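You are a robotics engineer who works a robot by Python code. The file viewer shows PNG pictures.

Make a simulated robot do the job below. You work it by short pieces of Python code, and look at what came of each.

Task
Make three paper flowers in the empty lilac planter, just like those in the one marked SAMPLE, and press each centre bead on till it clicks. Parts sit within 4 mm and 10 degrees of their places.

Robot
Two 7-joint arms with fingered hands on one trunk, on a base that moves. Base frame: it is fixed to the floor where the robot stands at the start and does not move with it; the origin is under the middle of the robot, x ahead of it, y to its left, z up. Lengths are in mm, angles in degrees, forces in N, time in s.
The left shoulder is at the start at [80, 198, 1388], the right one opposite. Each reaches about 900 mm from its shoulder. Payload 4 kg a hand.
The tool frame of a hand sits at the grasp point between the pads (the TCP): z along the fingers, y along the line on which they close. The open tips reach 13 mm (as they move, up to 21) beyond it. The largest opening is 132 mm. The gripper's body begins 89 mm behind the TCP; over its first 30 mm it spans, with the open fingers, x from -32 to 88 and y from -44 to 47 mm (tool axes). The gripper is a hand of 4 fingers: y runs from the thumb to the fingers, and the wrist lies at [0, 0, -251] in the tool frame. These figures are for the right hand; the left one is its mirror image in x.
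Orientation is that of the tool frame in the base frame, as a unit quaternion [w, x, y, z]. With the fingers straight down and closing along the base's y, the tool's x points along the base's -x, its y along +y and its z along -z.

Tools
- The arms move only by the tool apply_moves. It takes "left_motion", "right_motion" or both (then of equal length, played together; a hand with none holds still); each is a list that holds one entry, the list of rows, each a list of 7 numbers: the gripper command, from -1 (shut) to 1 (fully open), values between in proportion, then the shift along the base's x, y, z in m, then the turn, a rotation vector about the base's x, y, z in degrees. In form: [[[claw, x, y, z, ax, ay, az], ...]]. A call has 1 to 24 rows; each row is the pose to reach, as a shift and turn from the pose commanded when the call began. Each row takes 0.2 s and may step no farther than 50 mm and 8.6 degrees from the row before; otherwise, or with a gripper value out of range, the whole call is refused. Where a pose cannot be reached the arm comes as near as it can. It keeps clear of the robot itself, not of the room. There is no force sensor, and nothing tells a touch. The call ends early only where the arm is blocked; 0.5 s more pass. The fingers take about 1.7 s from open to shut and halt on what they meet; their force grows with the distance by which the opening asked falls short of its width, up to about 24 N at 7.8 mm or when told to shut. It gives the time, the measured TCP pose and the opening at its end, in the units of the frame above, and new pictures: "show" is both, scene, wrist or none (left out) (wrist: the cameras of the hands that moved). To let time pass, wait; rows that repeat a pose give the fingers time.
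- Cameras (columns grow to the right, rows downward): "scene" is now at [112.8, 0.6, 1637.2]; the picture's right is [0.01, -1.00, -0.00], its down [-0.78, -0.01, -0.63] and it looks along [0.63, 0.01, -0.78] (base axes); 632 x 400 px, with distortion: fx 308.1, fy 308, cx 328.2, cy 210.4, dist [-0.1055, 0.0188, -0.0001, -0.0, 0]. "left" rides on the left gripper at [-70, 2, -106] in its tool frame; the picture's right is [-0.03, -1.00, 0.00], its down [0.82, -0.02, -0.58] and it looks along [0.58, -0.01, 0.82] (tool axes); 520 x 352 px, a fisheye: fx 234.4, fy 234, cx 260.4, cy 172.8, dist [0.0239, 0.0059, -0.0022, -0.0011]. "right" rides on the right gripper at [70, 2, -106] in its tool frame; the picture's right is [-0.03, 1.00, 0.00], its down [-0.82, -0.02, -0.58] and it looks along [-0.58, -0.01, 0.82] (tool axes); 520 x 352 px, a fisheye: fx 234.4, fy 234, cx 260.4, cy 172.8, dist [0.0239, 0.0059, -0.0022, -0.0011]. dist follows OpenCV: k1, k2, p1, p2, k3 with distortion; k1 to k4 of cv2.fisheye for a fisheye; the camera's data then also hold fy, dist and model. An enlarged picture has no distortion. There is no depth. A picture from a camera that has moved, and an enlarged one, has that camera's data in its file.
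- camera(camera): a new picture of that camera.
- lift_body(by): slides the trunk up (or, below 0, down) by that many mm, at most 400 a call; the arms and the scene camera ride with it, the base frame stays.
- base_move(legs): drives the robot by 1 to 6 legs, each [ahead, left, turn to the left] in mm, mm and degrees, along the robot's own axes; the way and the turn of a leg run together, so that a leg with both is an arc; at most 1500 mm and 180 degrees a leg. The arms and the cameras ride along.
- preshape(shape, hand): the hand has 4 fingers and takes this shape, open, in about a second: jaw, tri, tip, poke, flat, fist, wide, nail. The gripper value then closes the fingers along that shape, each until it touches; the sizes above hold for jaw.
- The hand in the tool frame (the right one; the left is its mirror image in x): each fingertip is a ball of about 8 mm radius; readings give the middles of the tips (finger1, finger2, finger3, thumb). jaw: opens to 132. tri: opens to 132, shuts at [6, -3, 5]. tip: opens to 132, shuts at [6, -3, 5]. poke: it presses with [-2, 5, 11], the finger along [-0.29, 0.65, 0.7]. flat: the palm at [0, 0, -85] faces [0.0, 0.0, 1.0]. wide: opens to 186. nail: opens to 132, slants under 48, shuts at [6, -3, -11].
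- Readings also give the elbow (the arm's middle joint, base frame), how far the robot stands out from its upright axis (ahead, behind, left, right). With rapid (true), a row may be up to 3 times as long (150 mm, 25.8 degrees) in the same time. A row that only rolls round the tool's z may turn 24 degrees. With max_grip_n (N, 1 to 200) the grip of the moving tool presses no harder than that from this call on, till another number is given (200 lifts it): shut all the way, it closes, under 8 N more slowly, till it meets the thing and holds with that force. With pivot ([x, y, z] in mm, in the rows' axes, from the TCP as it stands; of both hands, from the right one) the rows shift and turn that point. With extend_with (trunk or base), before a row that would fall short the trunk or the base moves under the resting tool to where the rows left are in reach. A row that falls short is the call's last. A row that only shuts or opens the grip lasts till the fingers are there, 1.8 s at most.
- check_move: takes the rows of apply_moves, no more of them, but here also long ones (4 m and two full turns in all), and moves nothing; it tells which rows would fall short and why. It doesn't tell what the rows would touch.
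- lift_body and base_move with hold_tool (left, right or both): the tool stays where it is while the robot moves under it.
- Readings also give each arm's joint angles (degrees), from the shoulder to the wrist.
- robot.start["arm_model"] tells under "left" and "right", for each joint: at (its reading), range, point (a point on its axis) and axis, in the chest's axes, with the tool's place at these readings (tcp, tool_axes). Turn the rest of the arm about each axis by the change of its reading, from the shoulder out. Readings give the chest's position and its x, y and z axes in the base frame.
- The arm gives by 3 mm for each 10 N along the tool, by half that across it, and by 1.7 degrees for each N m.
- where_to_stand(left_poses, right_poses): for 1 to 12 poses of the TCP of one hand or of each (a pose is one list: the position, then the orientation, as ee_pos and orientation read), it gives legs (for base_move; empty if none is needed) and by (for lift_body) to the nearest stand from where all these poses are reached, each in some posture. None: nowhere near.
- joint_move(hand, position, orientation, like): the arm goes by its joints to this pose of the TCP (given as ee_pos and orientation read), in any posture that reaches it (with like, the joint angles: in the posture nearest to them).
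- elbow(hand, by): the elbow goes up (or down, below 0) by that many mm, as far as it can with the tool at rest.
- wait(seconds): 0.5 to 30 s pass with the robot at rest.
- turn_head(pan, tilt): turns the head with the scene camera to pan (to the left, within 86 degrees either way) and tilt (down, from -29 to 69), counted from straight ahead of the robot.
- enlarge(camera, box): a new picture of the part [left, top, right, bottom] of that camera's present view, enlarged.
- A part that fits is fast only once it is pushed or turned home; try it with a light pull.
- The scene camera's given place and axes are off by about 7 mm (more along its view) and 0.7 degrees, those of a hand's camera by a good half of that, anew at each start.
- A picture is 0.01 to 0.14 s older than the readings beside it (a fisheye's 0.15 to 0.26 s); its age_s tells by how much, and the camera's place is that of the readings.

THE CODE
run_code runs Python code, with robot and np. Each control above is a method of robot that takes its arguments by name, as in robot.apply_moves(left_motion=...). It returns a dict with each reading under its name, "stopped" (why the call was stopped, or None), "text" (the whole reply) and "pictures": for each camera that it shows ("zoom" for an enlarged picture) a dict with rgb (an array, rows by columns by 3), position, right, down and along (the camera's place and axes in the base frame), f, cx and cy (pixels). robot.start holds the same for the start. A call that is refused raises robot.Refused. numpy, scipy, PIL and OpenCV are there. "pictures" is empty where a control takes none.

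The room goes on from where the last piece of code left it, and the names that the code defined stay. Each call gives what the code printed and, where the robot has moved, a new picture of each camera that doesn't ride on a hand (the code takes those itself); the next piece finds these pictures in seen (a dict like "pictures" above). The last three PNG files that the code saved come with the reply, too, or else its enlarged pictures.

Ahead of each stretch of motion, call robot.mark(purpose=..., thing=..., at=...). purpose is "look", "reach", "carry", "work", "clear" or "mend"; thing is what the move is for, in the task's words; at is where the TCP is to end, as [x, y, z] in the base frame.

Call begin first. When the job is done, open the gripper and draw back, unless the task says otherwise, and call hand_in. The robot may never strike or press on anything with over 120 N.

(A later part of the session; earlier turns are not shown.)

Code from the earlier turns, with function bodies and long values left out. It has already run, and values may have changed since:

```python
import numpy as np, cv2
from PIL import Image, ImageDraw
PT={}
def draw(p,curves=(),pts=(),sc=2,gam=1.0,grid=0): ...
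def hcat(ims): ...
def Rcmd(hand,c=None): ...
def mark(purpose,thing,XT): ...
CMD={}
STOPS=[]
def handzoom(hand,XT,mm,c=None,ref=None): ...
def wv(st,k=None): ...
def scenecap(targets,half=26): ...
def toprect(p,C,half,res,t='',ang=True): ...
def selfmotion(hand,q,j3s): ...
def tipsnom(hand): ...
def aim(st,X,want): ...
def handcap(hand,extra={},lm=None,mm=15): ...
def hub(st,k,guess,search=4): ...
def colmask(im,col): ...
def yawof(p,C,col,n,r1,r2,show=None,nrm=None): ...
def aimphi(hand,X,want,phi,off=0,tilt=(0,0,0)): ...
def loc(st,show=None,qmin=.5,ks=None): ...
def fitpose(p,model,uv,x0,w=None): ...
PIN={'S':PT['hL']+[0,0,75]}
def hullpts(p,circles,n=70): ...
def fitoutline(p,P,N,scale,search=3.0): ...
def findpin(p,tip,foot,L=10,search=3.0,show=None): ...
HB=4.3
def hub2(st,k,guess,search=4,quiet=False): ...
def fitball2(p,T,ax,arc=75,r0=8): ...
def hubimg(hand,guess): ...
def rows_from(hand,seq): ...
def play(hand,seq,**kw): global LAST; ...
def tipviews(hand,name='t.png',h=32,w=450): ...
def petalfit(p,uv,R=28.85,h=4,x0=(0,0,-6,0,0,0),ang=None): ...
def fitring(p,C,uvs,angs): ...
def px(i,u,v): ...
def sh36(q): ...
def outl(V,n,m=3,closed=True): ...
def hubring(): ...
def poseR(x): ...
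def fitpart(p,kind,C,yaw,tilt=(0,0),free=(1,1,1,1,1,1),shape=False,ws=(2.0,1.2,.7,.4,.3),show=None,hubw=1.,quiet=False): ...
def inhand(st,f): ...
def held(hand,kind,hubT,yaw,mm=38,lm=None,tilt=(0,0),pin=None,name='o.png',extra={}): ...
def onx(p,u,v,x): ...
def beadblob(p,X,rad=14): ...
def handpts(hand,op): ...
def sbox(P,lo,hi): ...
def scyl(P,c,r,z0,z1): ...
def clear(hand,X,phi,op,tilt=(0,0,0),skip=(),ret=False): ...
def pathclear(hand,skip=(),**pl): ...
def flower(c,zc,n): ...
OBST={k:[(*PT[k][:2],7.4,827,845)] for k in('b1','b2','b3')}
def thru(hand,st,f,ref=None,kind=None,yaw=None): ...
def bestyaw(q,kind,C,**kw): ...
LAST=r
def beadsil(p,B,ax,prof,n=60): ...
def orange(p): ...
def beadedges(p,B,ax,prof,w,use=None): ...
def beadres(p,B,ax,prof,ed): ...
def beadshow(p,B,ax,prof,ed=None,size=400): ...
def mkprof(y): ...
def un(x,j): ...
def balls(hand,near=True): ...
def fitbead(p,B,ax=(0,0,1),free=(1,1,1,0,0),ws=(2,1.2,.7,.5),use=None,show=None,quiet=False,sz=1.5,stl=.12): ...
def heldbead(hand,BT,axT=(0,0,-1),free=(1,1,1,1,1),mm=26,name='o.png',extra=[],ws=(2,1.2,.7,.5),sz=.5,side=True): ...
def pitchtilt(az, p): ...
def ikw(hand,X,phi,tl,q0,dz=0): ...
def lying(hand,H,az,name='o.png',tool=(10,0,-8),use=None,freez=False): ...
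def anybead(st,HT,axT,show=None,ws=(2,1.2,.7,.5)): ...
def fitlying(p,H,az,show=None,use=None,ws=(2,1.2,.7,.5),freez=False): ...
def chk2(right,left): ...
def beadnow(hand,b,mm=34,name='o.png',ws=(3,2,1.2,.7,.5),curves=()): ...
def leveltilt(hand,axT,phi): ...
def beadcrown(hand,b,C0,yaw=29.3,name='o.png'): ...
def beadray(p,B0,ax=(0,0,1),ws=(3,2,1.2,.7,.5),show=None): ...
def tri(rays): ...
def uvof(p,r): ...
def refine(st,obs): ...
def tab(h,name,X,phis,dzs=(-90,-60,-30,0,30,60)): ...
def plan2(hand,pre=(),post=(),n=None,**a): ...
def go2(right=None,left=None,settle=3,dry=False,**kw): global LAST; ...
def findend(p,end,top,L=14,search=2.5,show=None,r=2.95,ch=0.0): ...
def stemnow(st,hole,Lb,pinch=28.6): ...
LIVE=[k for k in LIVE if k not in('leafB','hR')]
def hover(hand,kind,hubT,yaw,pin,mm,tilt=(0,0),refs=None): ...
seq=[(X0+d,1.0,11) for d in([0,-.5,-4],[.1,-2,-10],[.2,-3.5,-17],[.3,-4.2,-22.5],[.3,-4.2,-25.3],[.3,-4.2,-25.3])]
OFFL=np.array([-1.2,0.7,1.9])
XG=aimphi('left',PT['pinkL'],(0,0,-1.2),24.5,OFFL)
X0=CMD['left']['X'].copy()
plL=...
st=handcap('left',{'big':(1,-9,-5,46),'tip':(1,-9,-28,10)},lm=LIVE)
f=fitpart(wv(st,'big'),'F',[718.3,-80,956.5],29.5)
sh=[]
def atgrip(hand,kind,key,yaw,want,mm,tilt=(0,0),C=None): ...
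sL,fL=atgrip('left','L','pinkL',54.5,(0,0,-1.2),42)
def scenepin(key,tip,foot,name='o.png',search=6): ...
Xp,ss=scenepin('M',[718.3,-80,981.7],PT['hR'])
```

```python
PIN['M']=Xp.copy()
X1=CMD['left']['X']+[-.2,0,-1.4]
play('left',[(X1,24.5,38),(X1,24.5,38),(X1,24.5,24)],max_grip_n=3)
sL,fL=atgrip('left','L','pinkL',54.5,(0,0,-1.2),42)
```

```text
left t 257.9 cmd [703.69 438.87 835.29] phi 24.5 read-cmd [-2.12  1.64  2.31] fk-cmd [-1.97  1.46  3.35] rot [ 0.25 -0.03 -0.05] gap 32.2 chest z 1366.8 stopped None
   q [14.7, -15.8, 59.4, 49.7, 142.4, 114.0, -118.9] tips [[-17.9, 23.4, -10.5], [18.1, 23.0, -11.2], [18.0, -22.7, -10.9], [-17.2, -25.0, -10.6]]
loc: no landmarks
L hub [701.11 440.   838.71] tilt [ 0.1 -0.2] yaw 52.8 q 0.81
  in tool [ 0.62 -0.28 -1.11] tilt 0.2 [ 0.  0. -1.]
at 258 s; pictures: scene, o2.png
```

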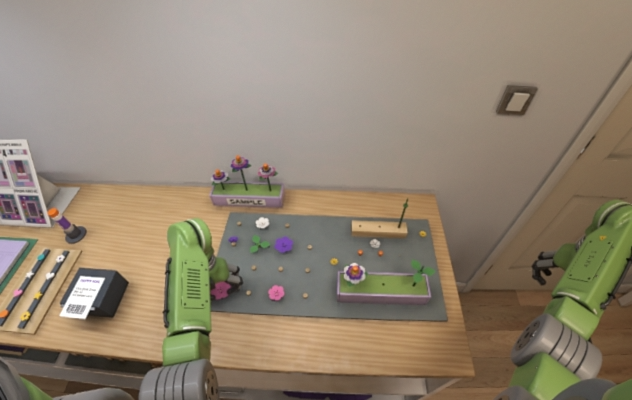

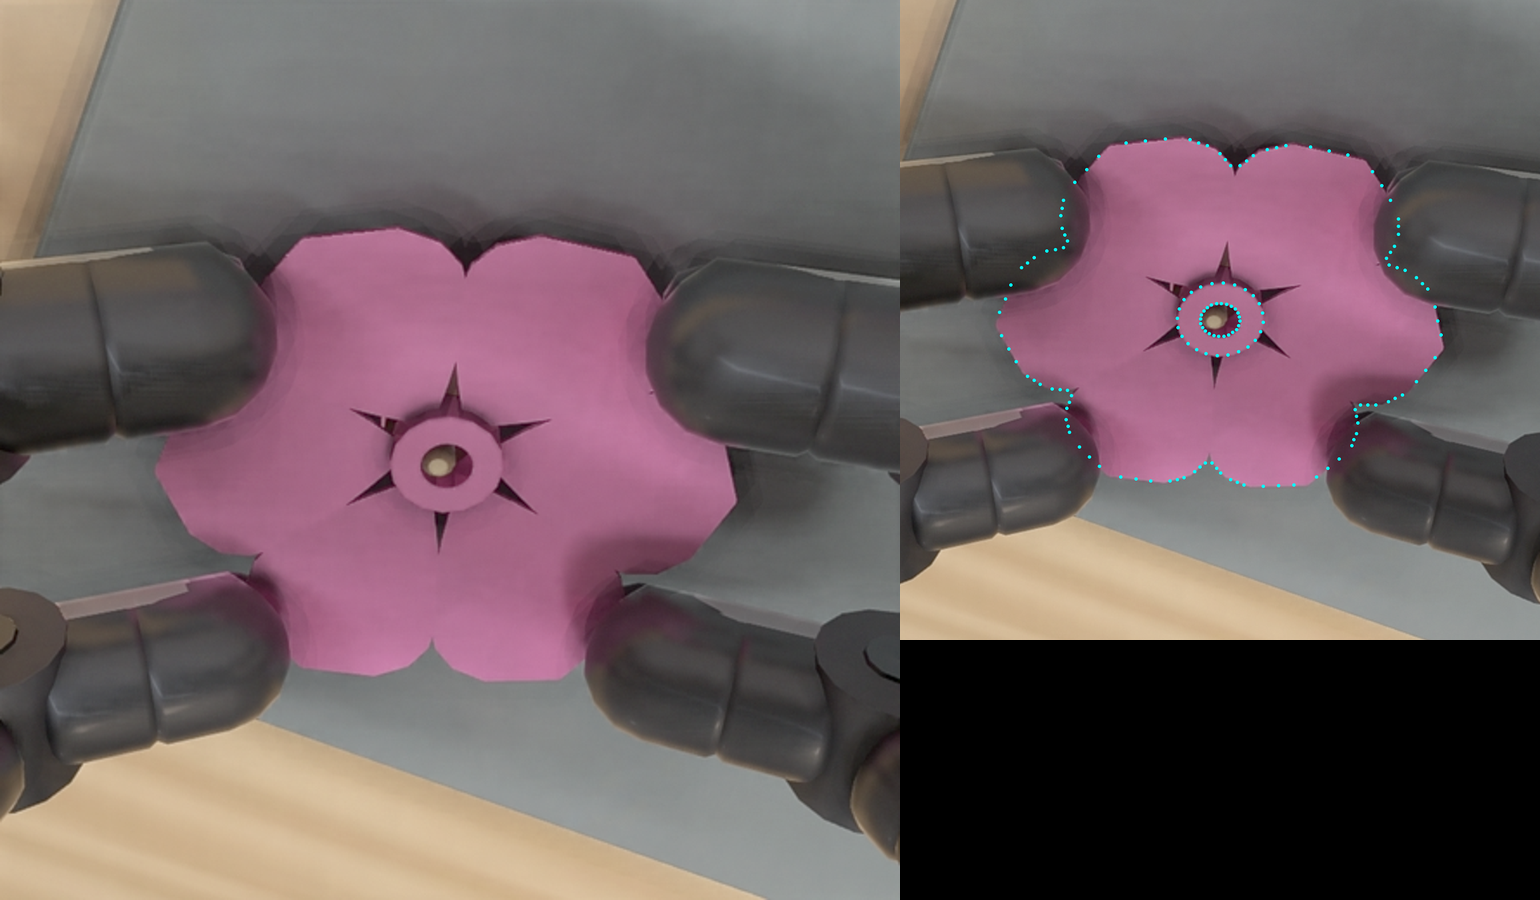

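```python
X0=CMD['left']['X'].copy(); mark('carry','pink large petal',[719,-80,988])
play('left',[(X0+[0,0,2],24.5,24),(X0+[0,0,4.5],24.5,24),(X0+[0,0,4.5],24.5,24)])
sL,fL=atgrip('left','L','pinkL',53,(0,0,-1.2),42,C=PT['pinkL']+[-1.3,.5,3])
```

```text
left t 258.8 cmd [703.69 438.87 839.79] phi 24.5 read-cmd [-1.94  0.65  1.41] fk-cmd [-2.38  1.11  1.72] rot [ 0.25 -0.03 -0.05] gap 31.4 chest z 1366.8 stopped None
   q [14.7, -16.2, 60.0, 49.9, 142.1, 114.6, -119.3] tips [[-17.9, 23.4, -10.5], [18.1, 23.0, -11.2], [18.0, -22.7, -10.9], [-17.2, -25.0, -10.6]]
loc: no landmarks
L hub [701.37 439.06 842.07] tilt [-0.6 -0.5] yaw 52.5 q 0.78
  in tool [ 0.53 -0.26 -0.87] tilt 0.9 [ 0.    0.02 -1.  ]
at 259 s; pictures: scene, o2.png
```

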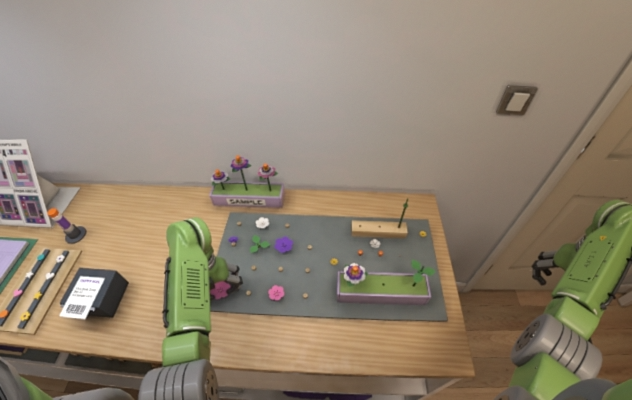

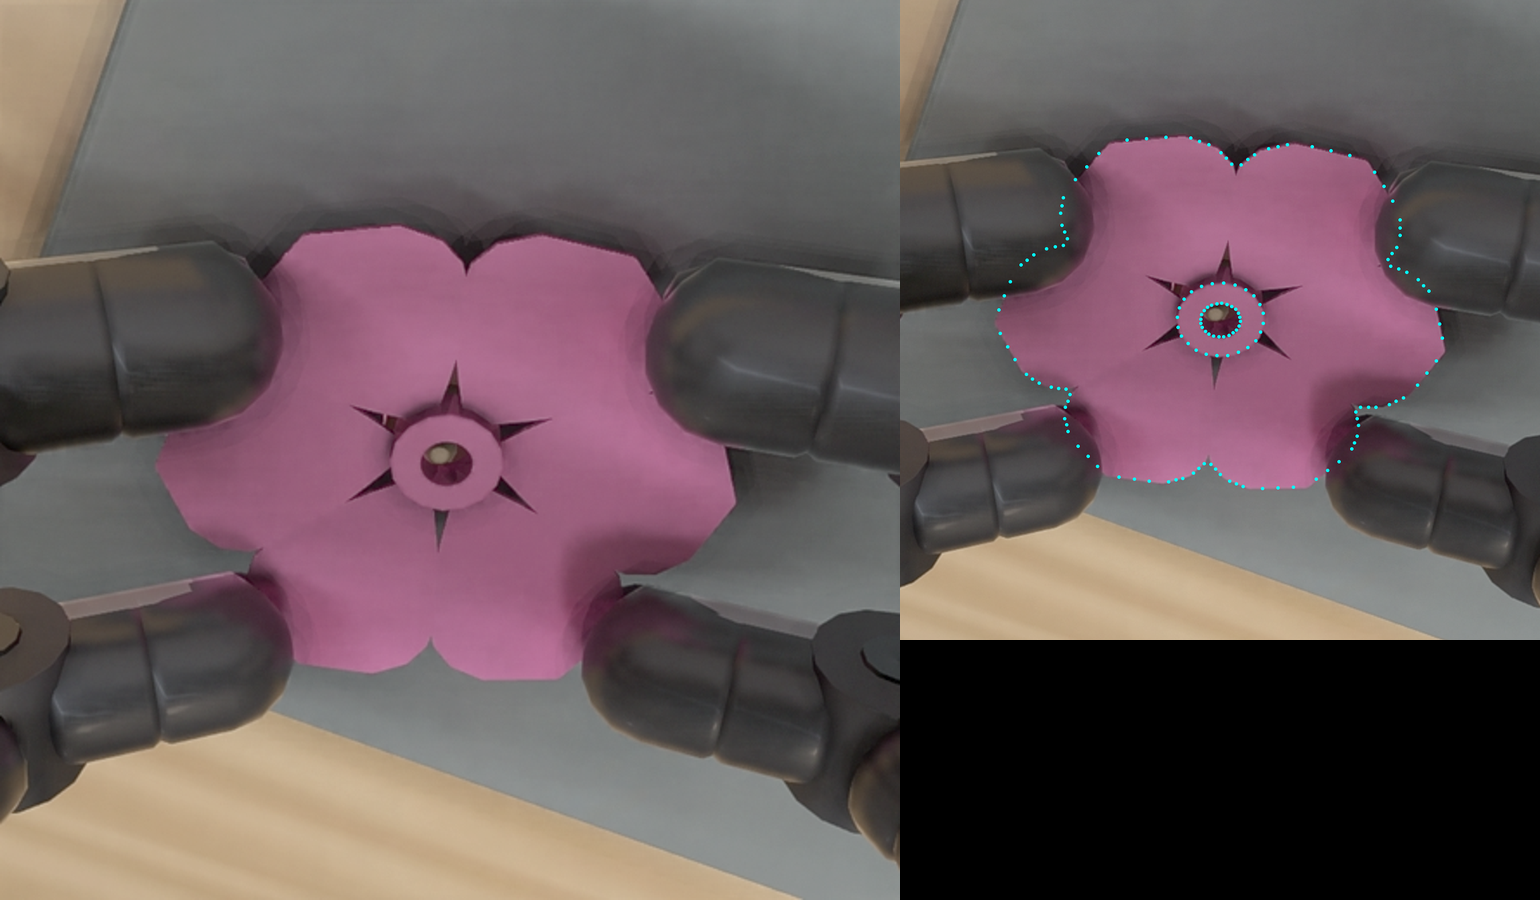

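```python
OBST.pop('pinkL',None); OBST['peg10']=[(702.7,439.5,6.5,827,835.5),(702.7,439.5,2,827,840.6)]; LIVE=[k for k in LIVE if k!='pinkL']
OFFR_L=np.array([-0.8,0.6,1.7])
def carryplan(hubT,phi,pin,op,via,off,gap=3.0,step=34,lift=(3,9),up=45,turn=(.1,.85),hand='left'):
    X0=CMD[hand]['X'].copy(); Xv=aimphi(hand,np.array(pin)+[0,0,gap+HB],hubT,phi,off)
    pl=dict(pre=[(X0+[0,0,d],op) for d in lift],wps=[X0+[0,0,up]]+[np.array(v,float) for v in via]+[Xv+[0,0,20],Xv+[0,0,4]],post=[(Xv,op)],phi=phi,step=step,rad=40,turn=turn)
    pathclear(hand,**{k:v for k,v in pl.items() if k not in('pre','post')}); print(len(plan2(hand,**pl)[0]),'rows'); return pl,Xv
plL,Xv=carryplan(fL['hubT'],31.5,PIN['M'],24,[(708,260,985),(716,80,1004)],OFFR_L,step=40)
mark('carry','pink large petal',Xv); go2(left=plL,settle=3)
sL,fL=hover('left','L',fL['hubT'],59.5,PIN['M'],42)
```

```text
17 rows; [(21.5, 'peg10', 'finger', [704.0, 439.0, 845.0]), (23.5, 'flM', 'finger', [719.0, -79.0, 990.0]), (32.9, 'peg3', 'finger', [704.0, 439.0, 845.0]), (43.3, 'flS', 'finger', [715.0, 110.0, 1001.0])]
20 rows
left t 264.2 cmd [718.84 -79.1  986.43] phi 31.5 read-cmd [-0.16  0.76 -0.23] fk-cmd [-1.66  0.56  0.8 ] rot [ 0.05 -0.1  -0.14] gap 30.2 chest z 1366.6 stopped None
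   q [-46.4, 35.8, 32.7, 35.2, 132.8, 130.2, -60.6] tips [[-18.8, 22.6, -10.4], [17.8, 22.0, -12.0], [18.4, -22.2, -10.8], [-17.7, -23.6, -11.7]]
loc left ['hM'] dropped [] d [ 0.37 -0.63 -0.13 -0.01 -0.01 -0.  ] maxres 0.0 true-cmd [ 0.21  0.13 -0.36]
L hub [719.26 -79.51 986.68] tilt [-0.3 -0.2] yaw 58.7 q 0.75
  in tool [ 0.1  -0.57 -0.6 ] tilt 0.3 [-0.    0.01 -1.  ]
  pin - hub bottom [-1.56  0.53 -0.68]
at 264 s; pictures: scene, o2.png
```

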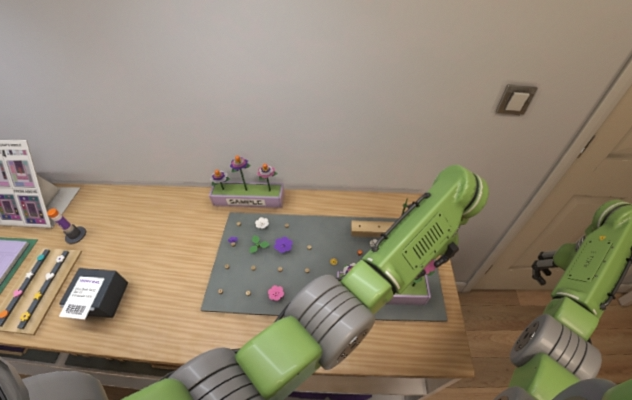

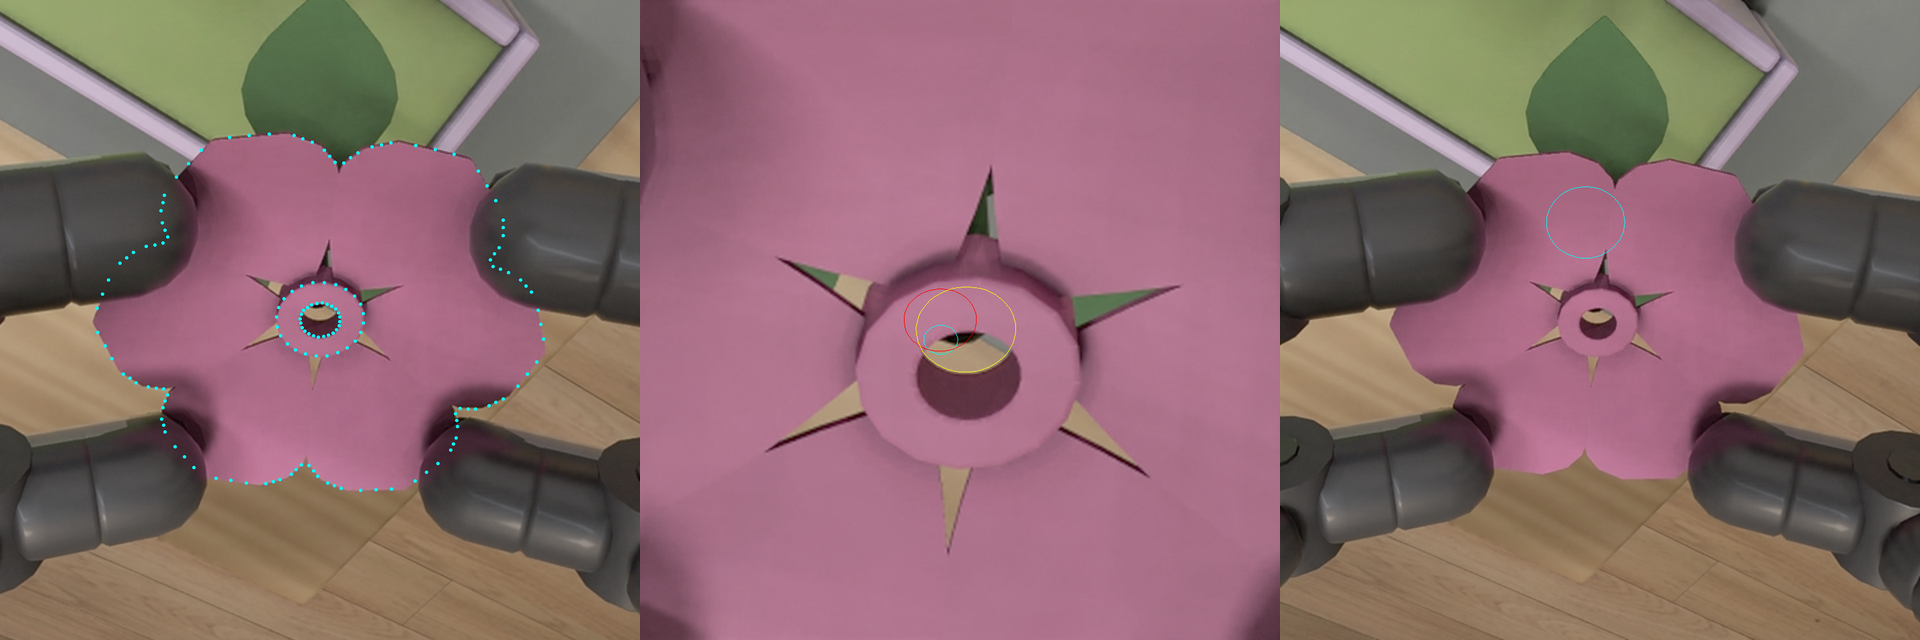

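```python
X0=CMD['left']['X'].copy()
play('left',[(X0+d,32,24) for d in([0.2,0,-2],[0.2,0,-4],[0.2,0,-6])])
sL,fL=hover('left','L',fL['hubT'],59.5,PIN['M'],42)
```

```text
left t 265.3 cmd [719.04 -79.1  980.43] phi 32 read-cmd [-1.17  0.31  0.57] fk-cmd [-1.51  0.82  1.97] rot [ 0.15 -0.06 -0.19] gap 30.2 chest z 1366.6 stopped None
   q [-46.4, 35.9, 31.8, 35.5, 133.3, 129.3, -59.5] tips [[-18.8, 22.6, -10.4], [17.8, 22.0, -12.0], [18.4, -22.2, -10.8], [-17.7, -23.6, -11.7]]
loc left ['hM'] dropped [] d [ 0.69  0.81 -0.01  0.01 -0.01 -0.01] maxres 0.01 true-cmd [-0.48  1.12  0.55]
L hub [718.71 -78.55 981.48] tilt [-0.2 -0.1] yaw 59.2 q 0.75
  in tool [ 0.17 -0.57 -0.49] tilt 0.3 [-0.  0. -1.]
  pin - hub bottom [-1.   -0.43  4.52]
at 265 s; pictures: scene, o2.png
```

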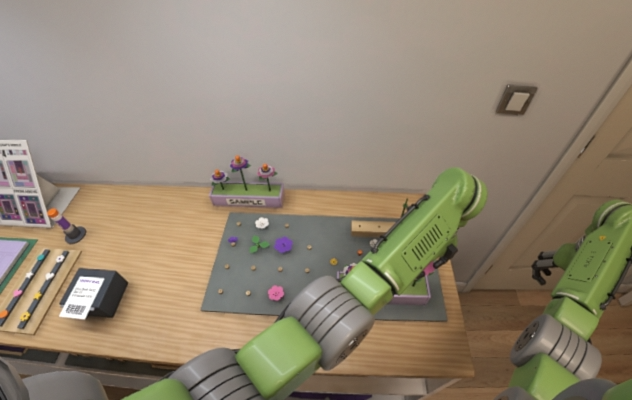

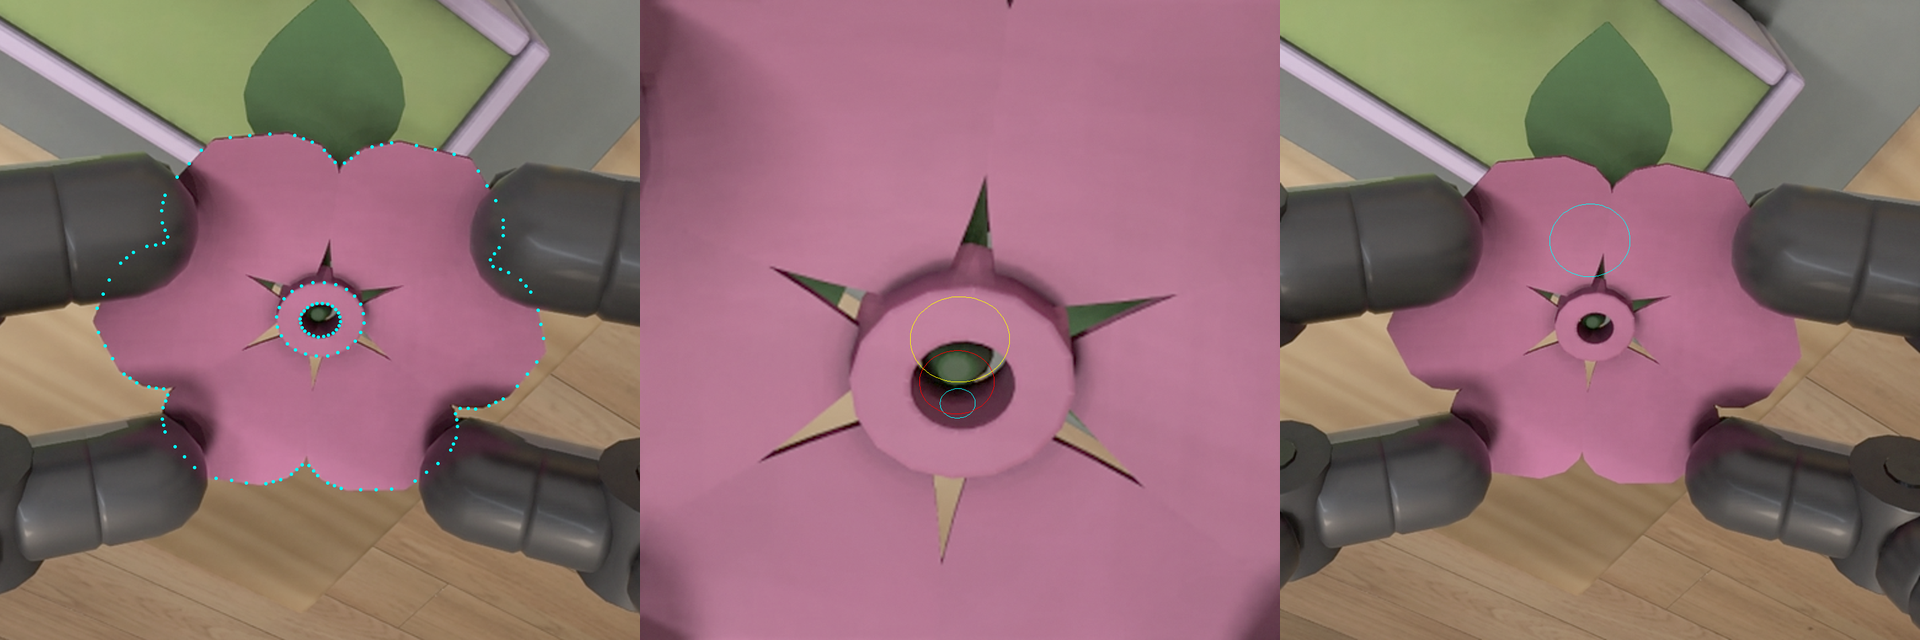

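```python
X0=CMD['left']['X'].copy()
seq=[(X0+d,32.3,24) for d in([0,-.3,-4],[0,-.8,-10],[0,-1.2,-16],[0,-1.2,-20.0],[0,-1.2,-20.6])]
mark('carry','pink large petal',seq[-1][0]); play('left',seq+[(seq[-1][0],32.3,42)],max_grip_n=4)
def seated(hand,kind,C,yaw,mm,tip):
    c=CMD[hand]; hT=Rcmd(hand).T@(np.array(C)-c['X']); tT=Rcmd(hand).T@(np.array(tip)-[0,0,3]-c['X'])
    st=handcap(hand,{'big':(*hT,mm),'tip':(*tT,10)},lm=LIVE); sh=[]; f=fitpart(wv(st,'big'),kind,C,yaw,show=sh); inhand(st,f)
    hcat([draw(wv(st,'big'),sc=2,gam=.7).resize((900,900),Image.LANCZOS)]+sh).save('o2.png'); return st,f
st,f=seated('left','L',[718.3,-79.5,961],59.5,42,PIN['M'])
print({k:PT[k] for k in('S1','S2','S3','purpS')})
```

```text
left t 267.4 cmd [719.04 -80.3  959.83] phi 32.3 read-cmd [-0.55  1.17  0.57] fk-cmd [-2.32 -0.27  2.75] rot [0.21 0.09 0.1 ] gap 42.8 chest z 1366.6 stopped None
   q [-46.6, 36.6, 28.3, 35.9, 135.8, 125.4, -56.3] tips [[-19.1, 28.9, -11.3], [17.7, 28.5, -10.6], [18.9, -29.0, -11.1], [-18.3, -28.8, -11.3]]
loc left ['hM'] dropped [] d [-0.47 -0.71 -0.01 -0.01  0.01  0.01] maxres 0.0 true-cmd [-1.01  0.47  0.56]
L hub [719.28 -82.25 960.04] tilt [1.  0.7] yaw 58.2 q 0.88
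  in tool [ 0.23 -2.72  0.35] tilt 1.1 [-0.   -0.02 -1.  ]
{'S1': array([1038.41,  506.82,  870.  ]), 'S2': array([1038.79,  427.76,  870.  ]), 'S3': array([1038.73,  348.12,  870.  ]), 'purpS': array([869.13, 444.49, 828.  ])}
at 268 s; pictures: scene, o2.png
```

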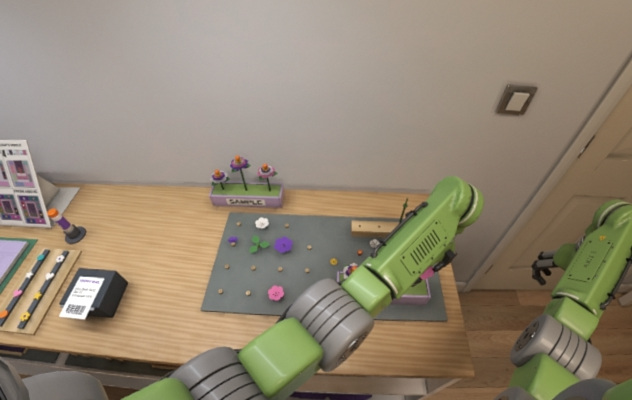

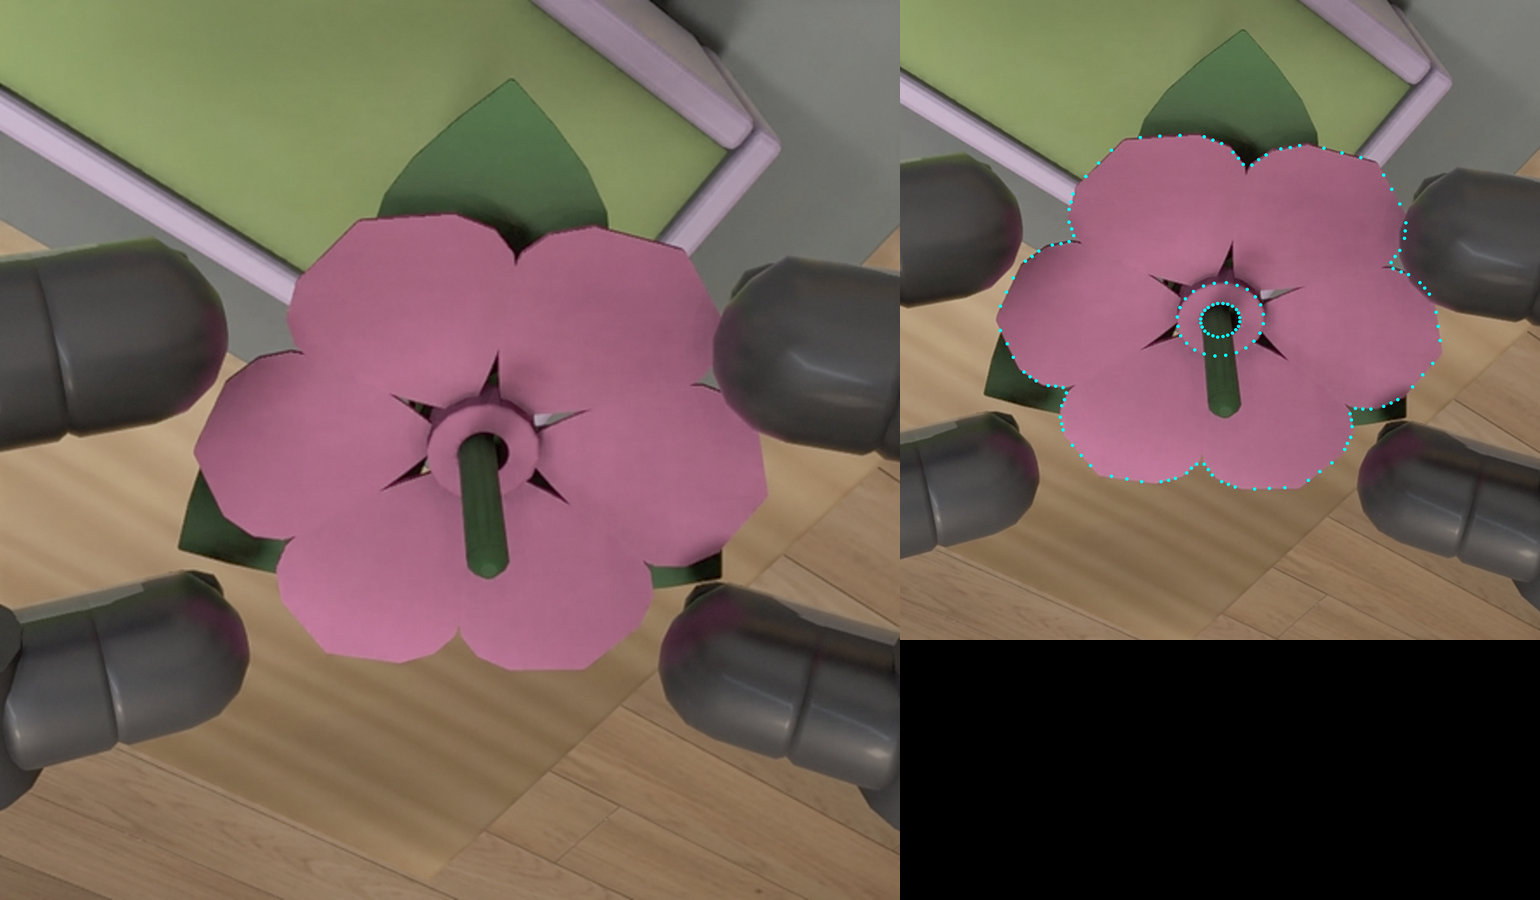

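```python
OBST['flM']=flower((718.3,-80),952,2)
OBST['sam']=flower((1038.7,348),952,6)+flower((1038.8,428),982,6)+flower((1038.4,507),922,6)
s=open('lib10.py').read().replace("sbox(P,(1010,305,820),(1090,550,1020))","sbox(P,(1005,306,820),(1073,549,883))"); open('lib10.py','w').write(s); exec(s)
qL=LAST['left_joint angles']
for ph in(49.5,109.5,169.5):
  for lean in(0,3):
    tl=np.array([0,-lean,0.])   # wrist toward the robot
    X=aimphi('left',PT['whiteM'],(0,0,-1.6),ph,0,tl); w=X+Rcmd('left',dict(phi=ph,tilt=tl))@[0,0,-251]
    print(ph,lean,'wrist',w.round(),[(1360+dz,round(ikw('left',X,ph,tl,qL,dz)[1],1)) for dz in(-100,-80,-55,-30,0)]); clear('left',X,ph,32,tl,skip=['whiteM'])
tab('left','hR',(718,-80,987),(119.5,179.5),dzs=(-100,-55,0))
qR=LAST['right_joint angles']
tab('right','crownB',(916.6,-160,830),(100,136,172),dzs=(-70,-55,-40,-20))
tab('right','hR',(718,-95,985),(101,137,173),dzs=(-70,-55,-40,-20))
```

```text
49.5 0 wrist [ 935.  360. 1089.] [(1260, 0.0), (1280, 3.3), (1305, 9.5), (1330, 16.3), (1360, 25.6)]
[(1.2, 'sam', 'body'), (2.1, 'leafA', 'finger'), (4.4, 'sample', 'finger'), (32.9, 'peg8', 'finger')]
49.5 3 wrist [ 922.  360. 1089.] [(1260, 0.0), (1280, 0.0), (1305, 0.0), (1330, 6.9), (1360, 16.3)]
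[(0.0, 'leafA', 'finger'), (5.5, 'sam', 'body'), (7.9, 'sample', 'finger'), (32.8, 'peg8', 'finger')]
109.5 0 wrist [ 935.  360. 1089.] [(1260, 0.0), (1280, 3.3), (1305, 9.5), (1330, 16.4), (1360, 25.6)]
[(-0.0, 'sample', 'finger'), (1.7, 'leafA', 'finger'), (12.3, 'sam', 'body'), (28.3, 'purpL', 'finger')]
109.5 3 wrist [ 922.  360. 1089.] [(1260, 0.0), (1280, 0.0), (1305, 0.0), (1330, 6.9), (1360, 16.3)]
[(-0.4, 'leafA', 'finger'), (3.8, 'sample', 'finger'), (18.2, 'sam', 'body'), (26.7, 'purpL', 'finger')]
169.5 0 wrist [ 935.  360. 1089.] [(1260, 0.0), (1280, 3.4), (1305, 9.5), (1330, 16.4), (1360, 25.6)]
[(8.6, 'sam', 'body'), (15.4, 'leafA', 'finger'), (26.1, 'peg8', 'finger'), (26.5, 'peg7', 'finger')]
169.5 3 wrist [ 922.  360. 1089.] [(1260, 0.0), (1280, 0.0), (1305, 0.0), (1330, 6.9), (1360, 16.4)]
[(14.7, 'leafA', 'finger'), (15.5, 'sam', 'body'), (26.0, 'peg8', 'finger'), (26.6, 'peg7', 'finger')]
left hR 119.5 [(1260, 38, 157, 0.0), (1305, 45, 149, 0.0), (1360, 46, 136, 0.0)]
left hR 179.5 [(1260, 43, 162, 0.0), (1305, 54, 155, 0.0), (1360, 51, 139, 0.0)]
right crownB 100 [(1290, 27, 103, 0.0), (1305, 24, 98, 0.0), (1320, 19, 89, 1.4), (1340, 19, 86, 7.4)]
right crownB 136 [(1290, 26, 103, 0.0), (1305, 23, 98, 0.0), (1320, 19, 89, 1.4), (1340, 19, 86, 7.4)]
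right crownB 172 [(1290, 25, 103, 0.0), (1305, 22, 97, 0.0), (1320, 19, 89, 1.3), (1340, 19, 86, 7.4)]
right hR 101 [(1290, 46, 162, 8.2), (1305, 47, 162, 0.0), (1320, 52, 162, 0.0), (1340, 58, 162, 0.0)]
right hR 137 [(1290, 46, 162, 8.2), (1305, 47, 162, 0.0), (1320, 51, 162, 0.0), (1340, 57, 160, 0.0)]
right hR 173 [(1290, 46, 162, 8.2), (1305, 45, 160, 0.0), (1320, 47, 155, 0.0), (1340, 52, 154, 0.0)]
at 268 s; pictures: none, as the robot has not moved
```

```python
X0=CMD['left']['X'].copy(); tlW=np.array([0,-3.,0])
XG=aimphi('left',PT['whiteM'],(0,0,-2.0),169.5,np.array([-1.5,0.7,2.6]),tlW)
W=np.array([900,352,975.])
plL=dict(pre=[(X0+[0,0,7],42),(X0+[0,0,22],42)],wps=[X0+[0,0,50],np.array([770,110,1005.]),W],phi=169.5,tilt=tlW,op=32,step=45,rad=30,turn=(0,1),opspan=(.2,.6))
pathclear('left',**{k:v for k,v in plL.items() if k not in('pre','post')}); go2(left=plL,dry=True)
```

```text
17 rows; [(4.3, 'flM', 'finger', [719.0, -80.0, 964.0]), (48.1, 'flS', 'finger', [756.0, 59.0, 1006.0]), (76.6, 'sam', 'finger', [900.0, 352.0, 975.0]), (85.4, 'planter', 'finger', [719.0, -80.0, 964.0])]
19 rows every row is in reach
left
at 268 s; pictures: scene
```

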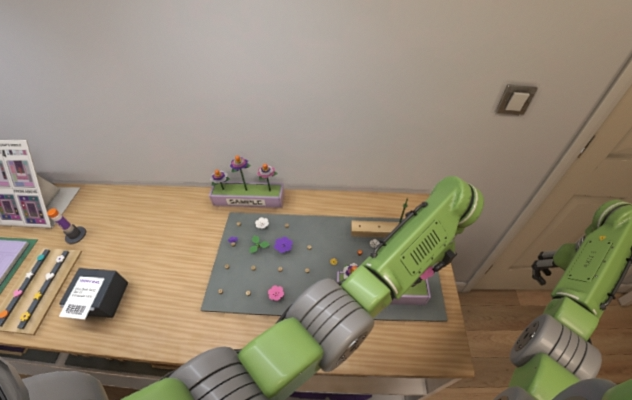

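```python
mark('reach','white medium petal',XG); go2(left=plL,settle=2)
st=handcap('left',{},lm=LIVE); stW=st
for k,X,mm in(('S3',(1038.7,348,980),30),('S2',(1038.8,428,1010),30),('S1',(1038.4,507,950),30),('purpS',(868,443,836),25)):
    z=handzoom('left',np.array(X,float),mm)
    if z is not None: st['z'][k]=z
hcat([draw(wv(st,k),sc=1,gam=.7).resize((480,480)) for k in('S3','S2','S1','purpS') if k in st['z']]).save('o2.png')
Image.fromarray(st['ref']['rgb']).resize((1300,880),Image.LANCZOS).save('o3.png')
Xp,ss=scenepin('M',[718.3,-80,981.7],PT['hR'])
```

```text
left t 271.9 cmd [900. 352. 975.] phi 169.5 read-cmd [-1.1   1.92  1.5 ] fk-cmd [-1.79  1.96  2.97] rot [-0.2   0.12 -0.05] gap 31.8 chest z 1366.8 stopped None
   q [1.3, 40.4, 16.1, 50.3, 133.0, 130.5, 29.7] tips [[-17.8, 24.6, -11.1], [17.9, 24.1, -10.7], [18.0, -24.4, -10.9], [-18.3, -23.8, -10.6]]
loc left ['purpL', 'crownA', 'leafA', 'whiteM'] dropped [] d [-0.81 -1.91  0.2  -0.08  0.04 -0.11] maxres 0.05 true-cmd [-1.91  0.01  1.7 ]
loc scene ['hM', 'crownA', 'crownB', 'whiteS', 'pinkM', 'leafA', 'purpL'] dropped [] d [ 0.41  0.21 -0.05  0.   -0.    0.01] maxres 0.07
pin [720.85 -83.01 981.7 ] q 0.98 dr -0.02
at 272 s; pictures: scene, o2.png, o3.png, o.png
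```

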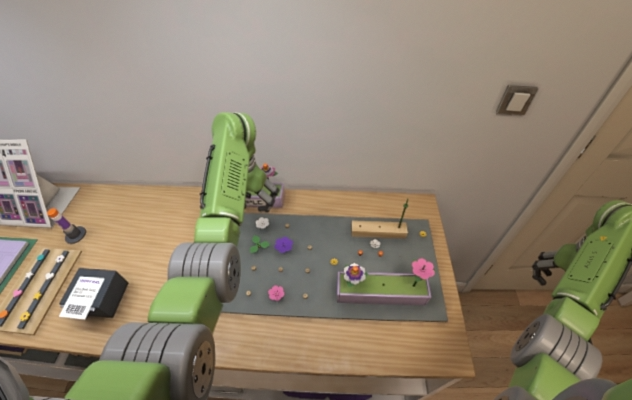

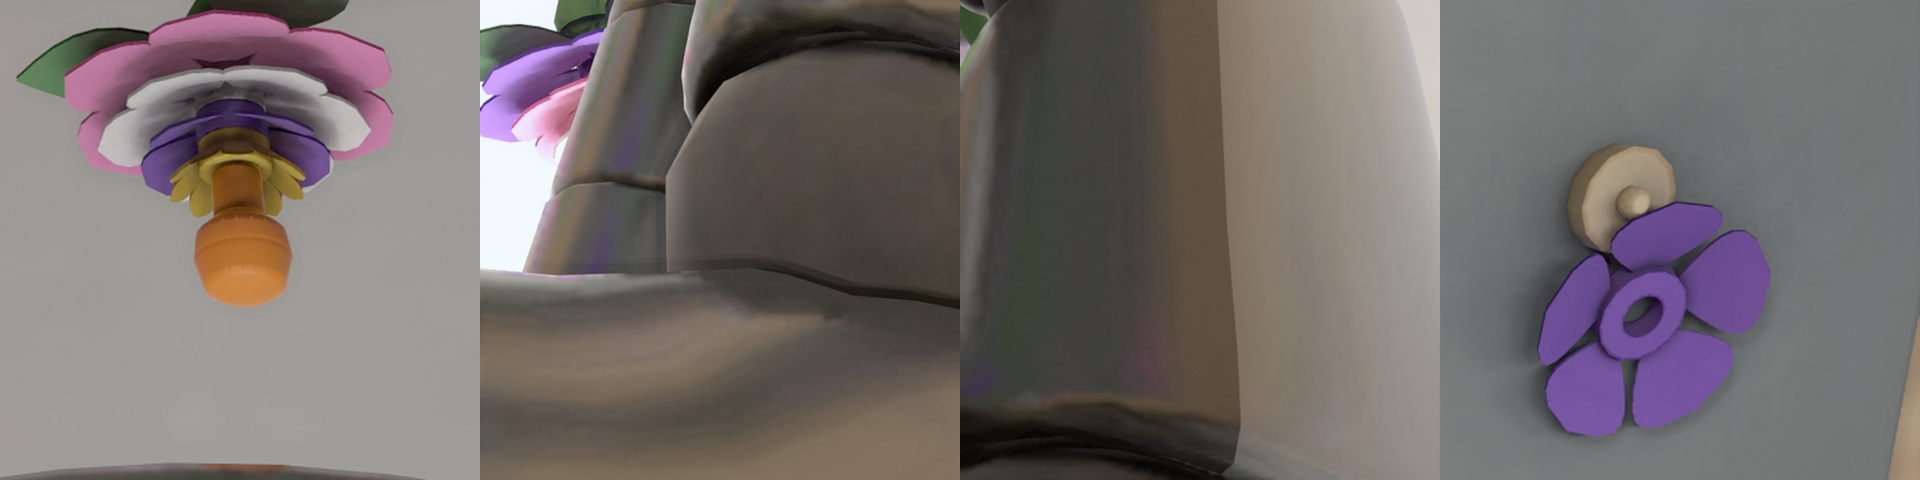

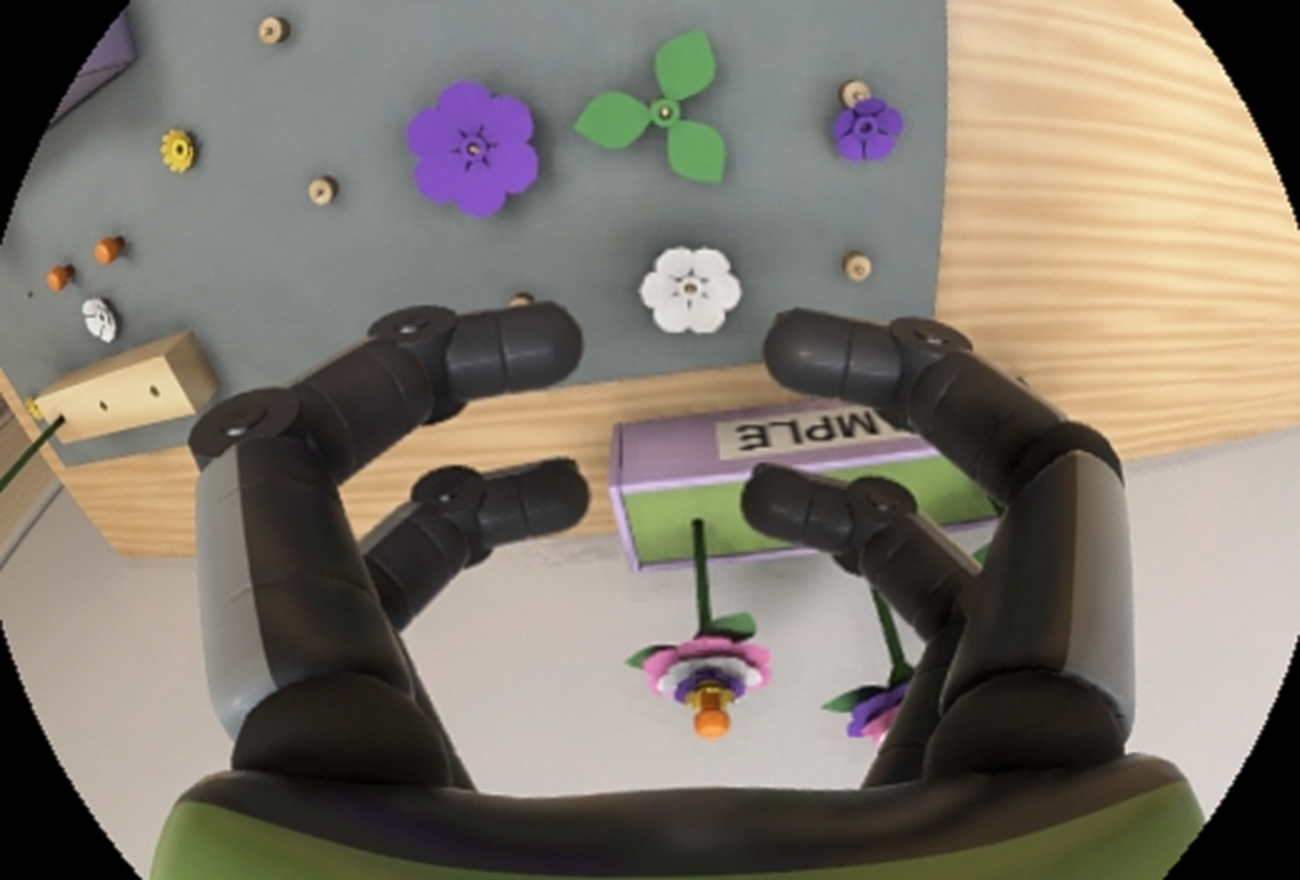

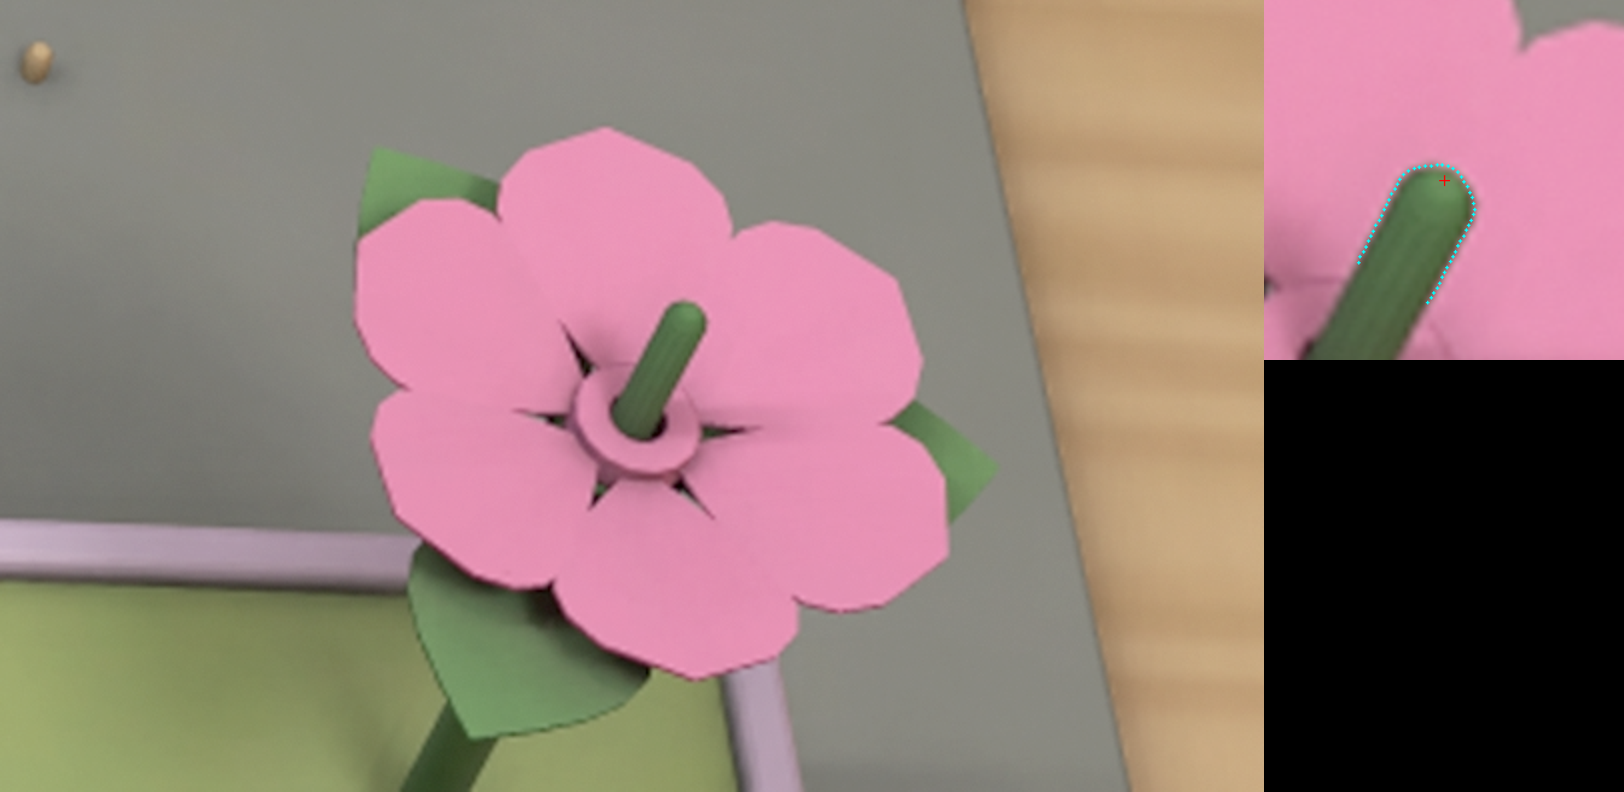

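```python
PIN['M']=Xp.copy()
z=handzoom('left',np.array([1038.7,348,979.]),12); st['z']['S3z']=z; q=wv(st,'S3z'); print(q['rgb'].shape,q['f'],q['position'])
im1=draw(q,sc=2,gam=.7)
# my own bead in the free state, seen earlier at a like elevation
sA=[s for s in STOPS if s['hand']=='left' and abs(s['r']['time_s']-219.7)<.05][-1]; q2=wv(sA,'bead'); print(q2['position'])
hcat([im1.resize((950,950),Image.LANCZOS),draw(q2,sc=2,gam=.7).resize((950,950),Image.LANCZOS)]).save('o2.png')
p=wv(st,'purpS'); best=[]
for tl in((-10,25),(-15,30),(0,30)):
    for y in range(0,72,12):
        f=fitpart(p,'S',[873,446,833],y,tilt=tl,quiet=True,ws=(3,2,1.2,.7,.4,.3)); best.append((f['q'],f['x']))
best.sort(key=lambda t:-t[0]); print(best[:3]); sh=[]; fP=fitpart(p,'S',best[0][1][:3],best[0][1][5],tilt=best[0][1][3:5],show=sh); sh[0].save('o.png')
```

```text
(520, 520, 3) 1939.9 [ 827.95  359.55 1077.18]
[ 752.43  185.27 1025.27]
[(np.float64(0.6428571428571429), array([872.24, 442.45, 838.14, -18.46,  31.49,  44.08])), (np.float64(0.6369047619047619), array([870.11, 442.28, 842.32, -25.53,  17.35,  16.59])), (np.float64(0.6369047619047619), array([882.58, 463.38, 783.81, -10.83,  17.74,  49.78]))]
S hub [873.74 442.61 833.71] tilt [-17.7  32.9] yaw 41.0 q 0.35
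at 272 s; pictures: o2.png, o.png
```

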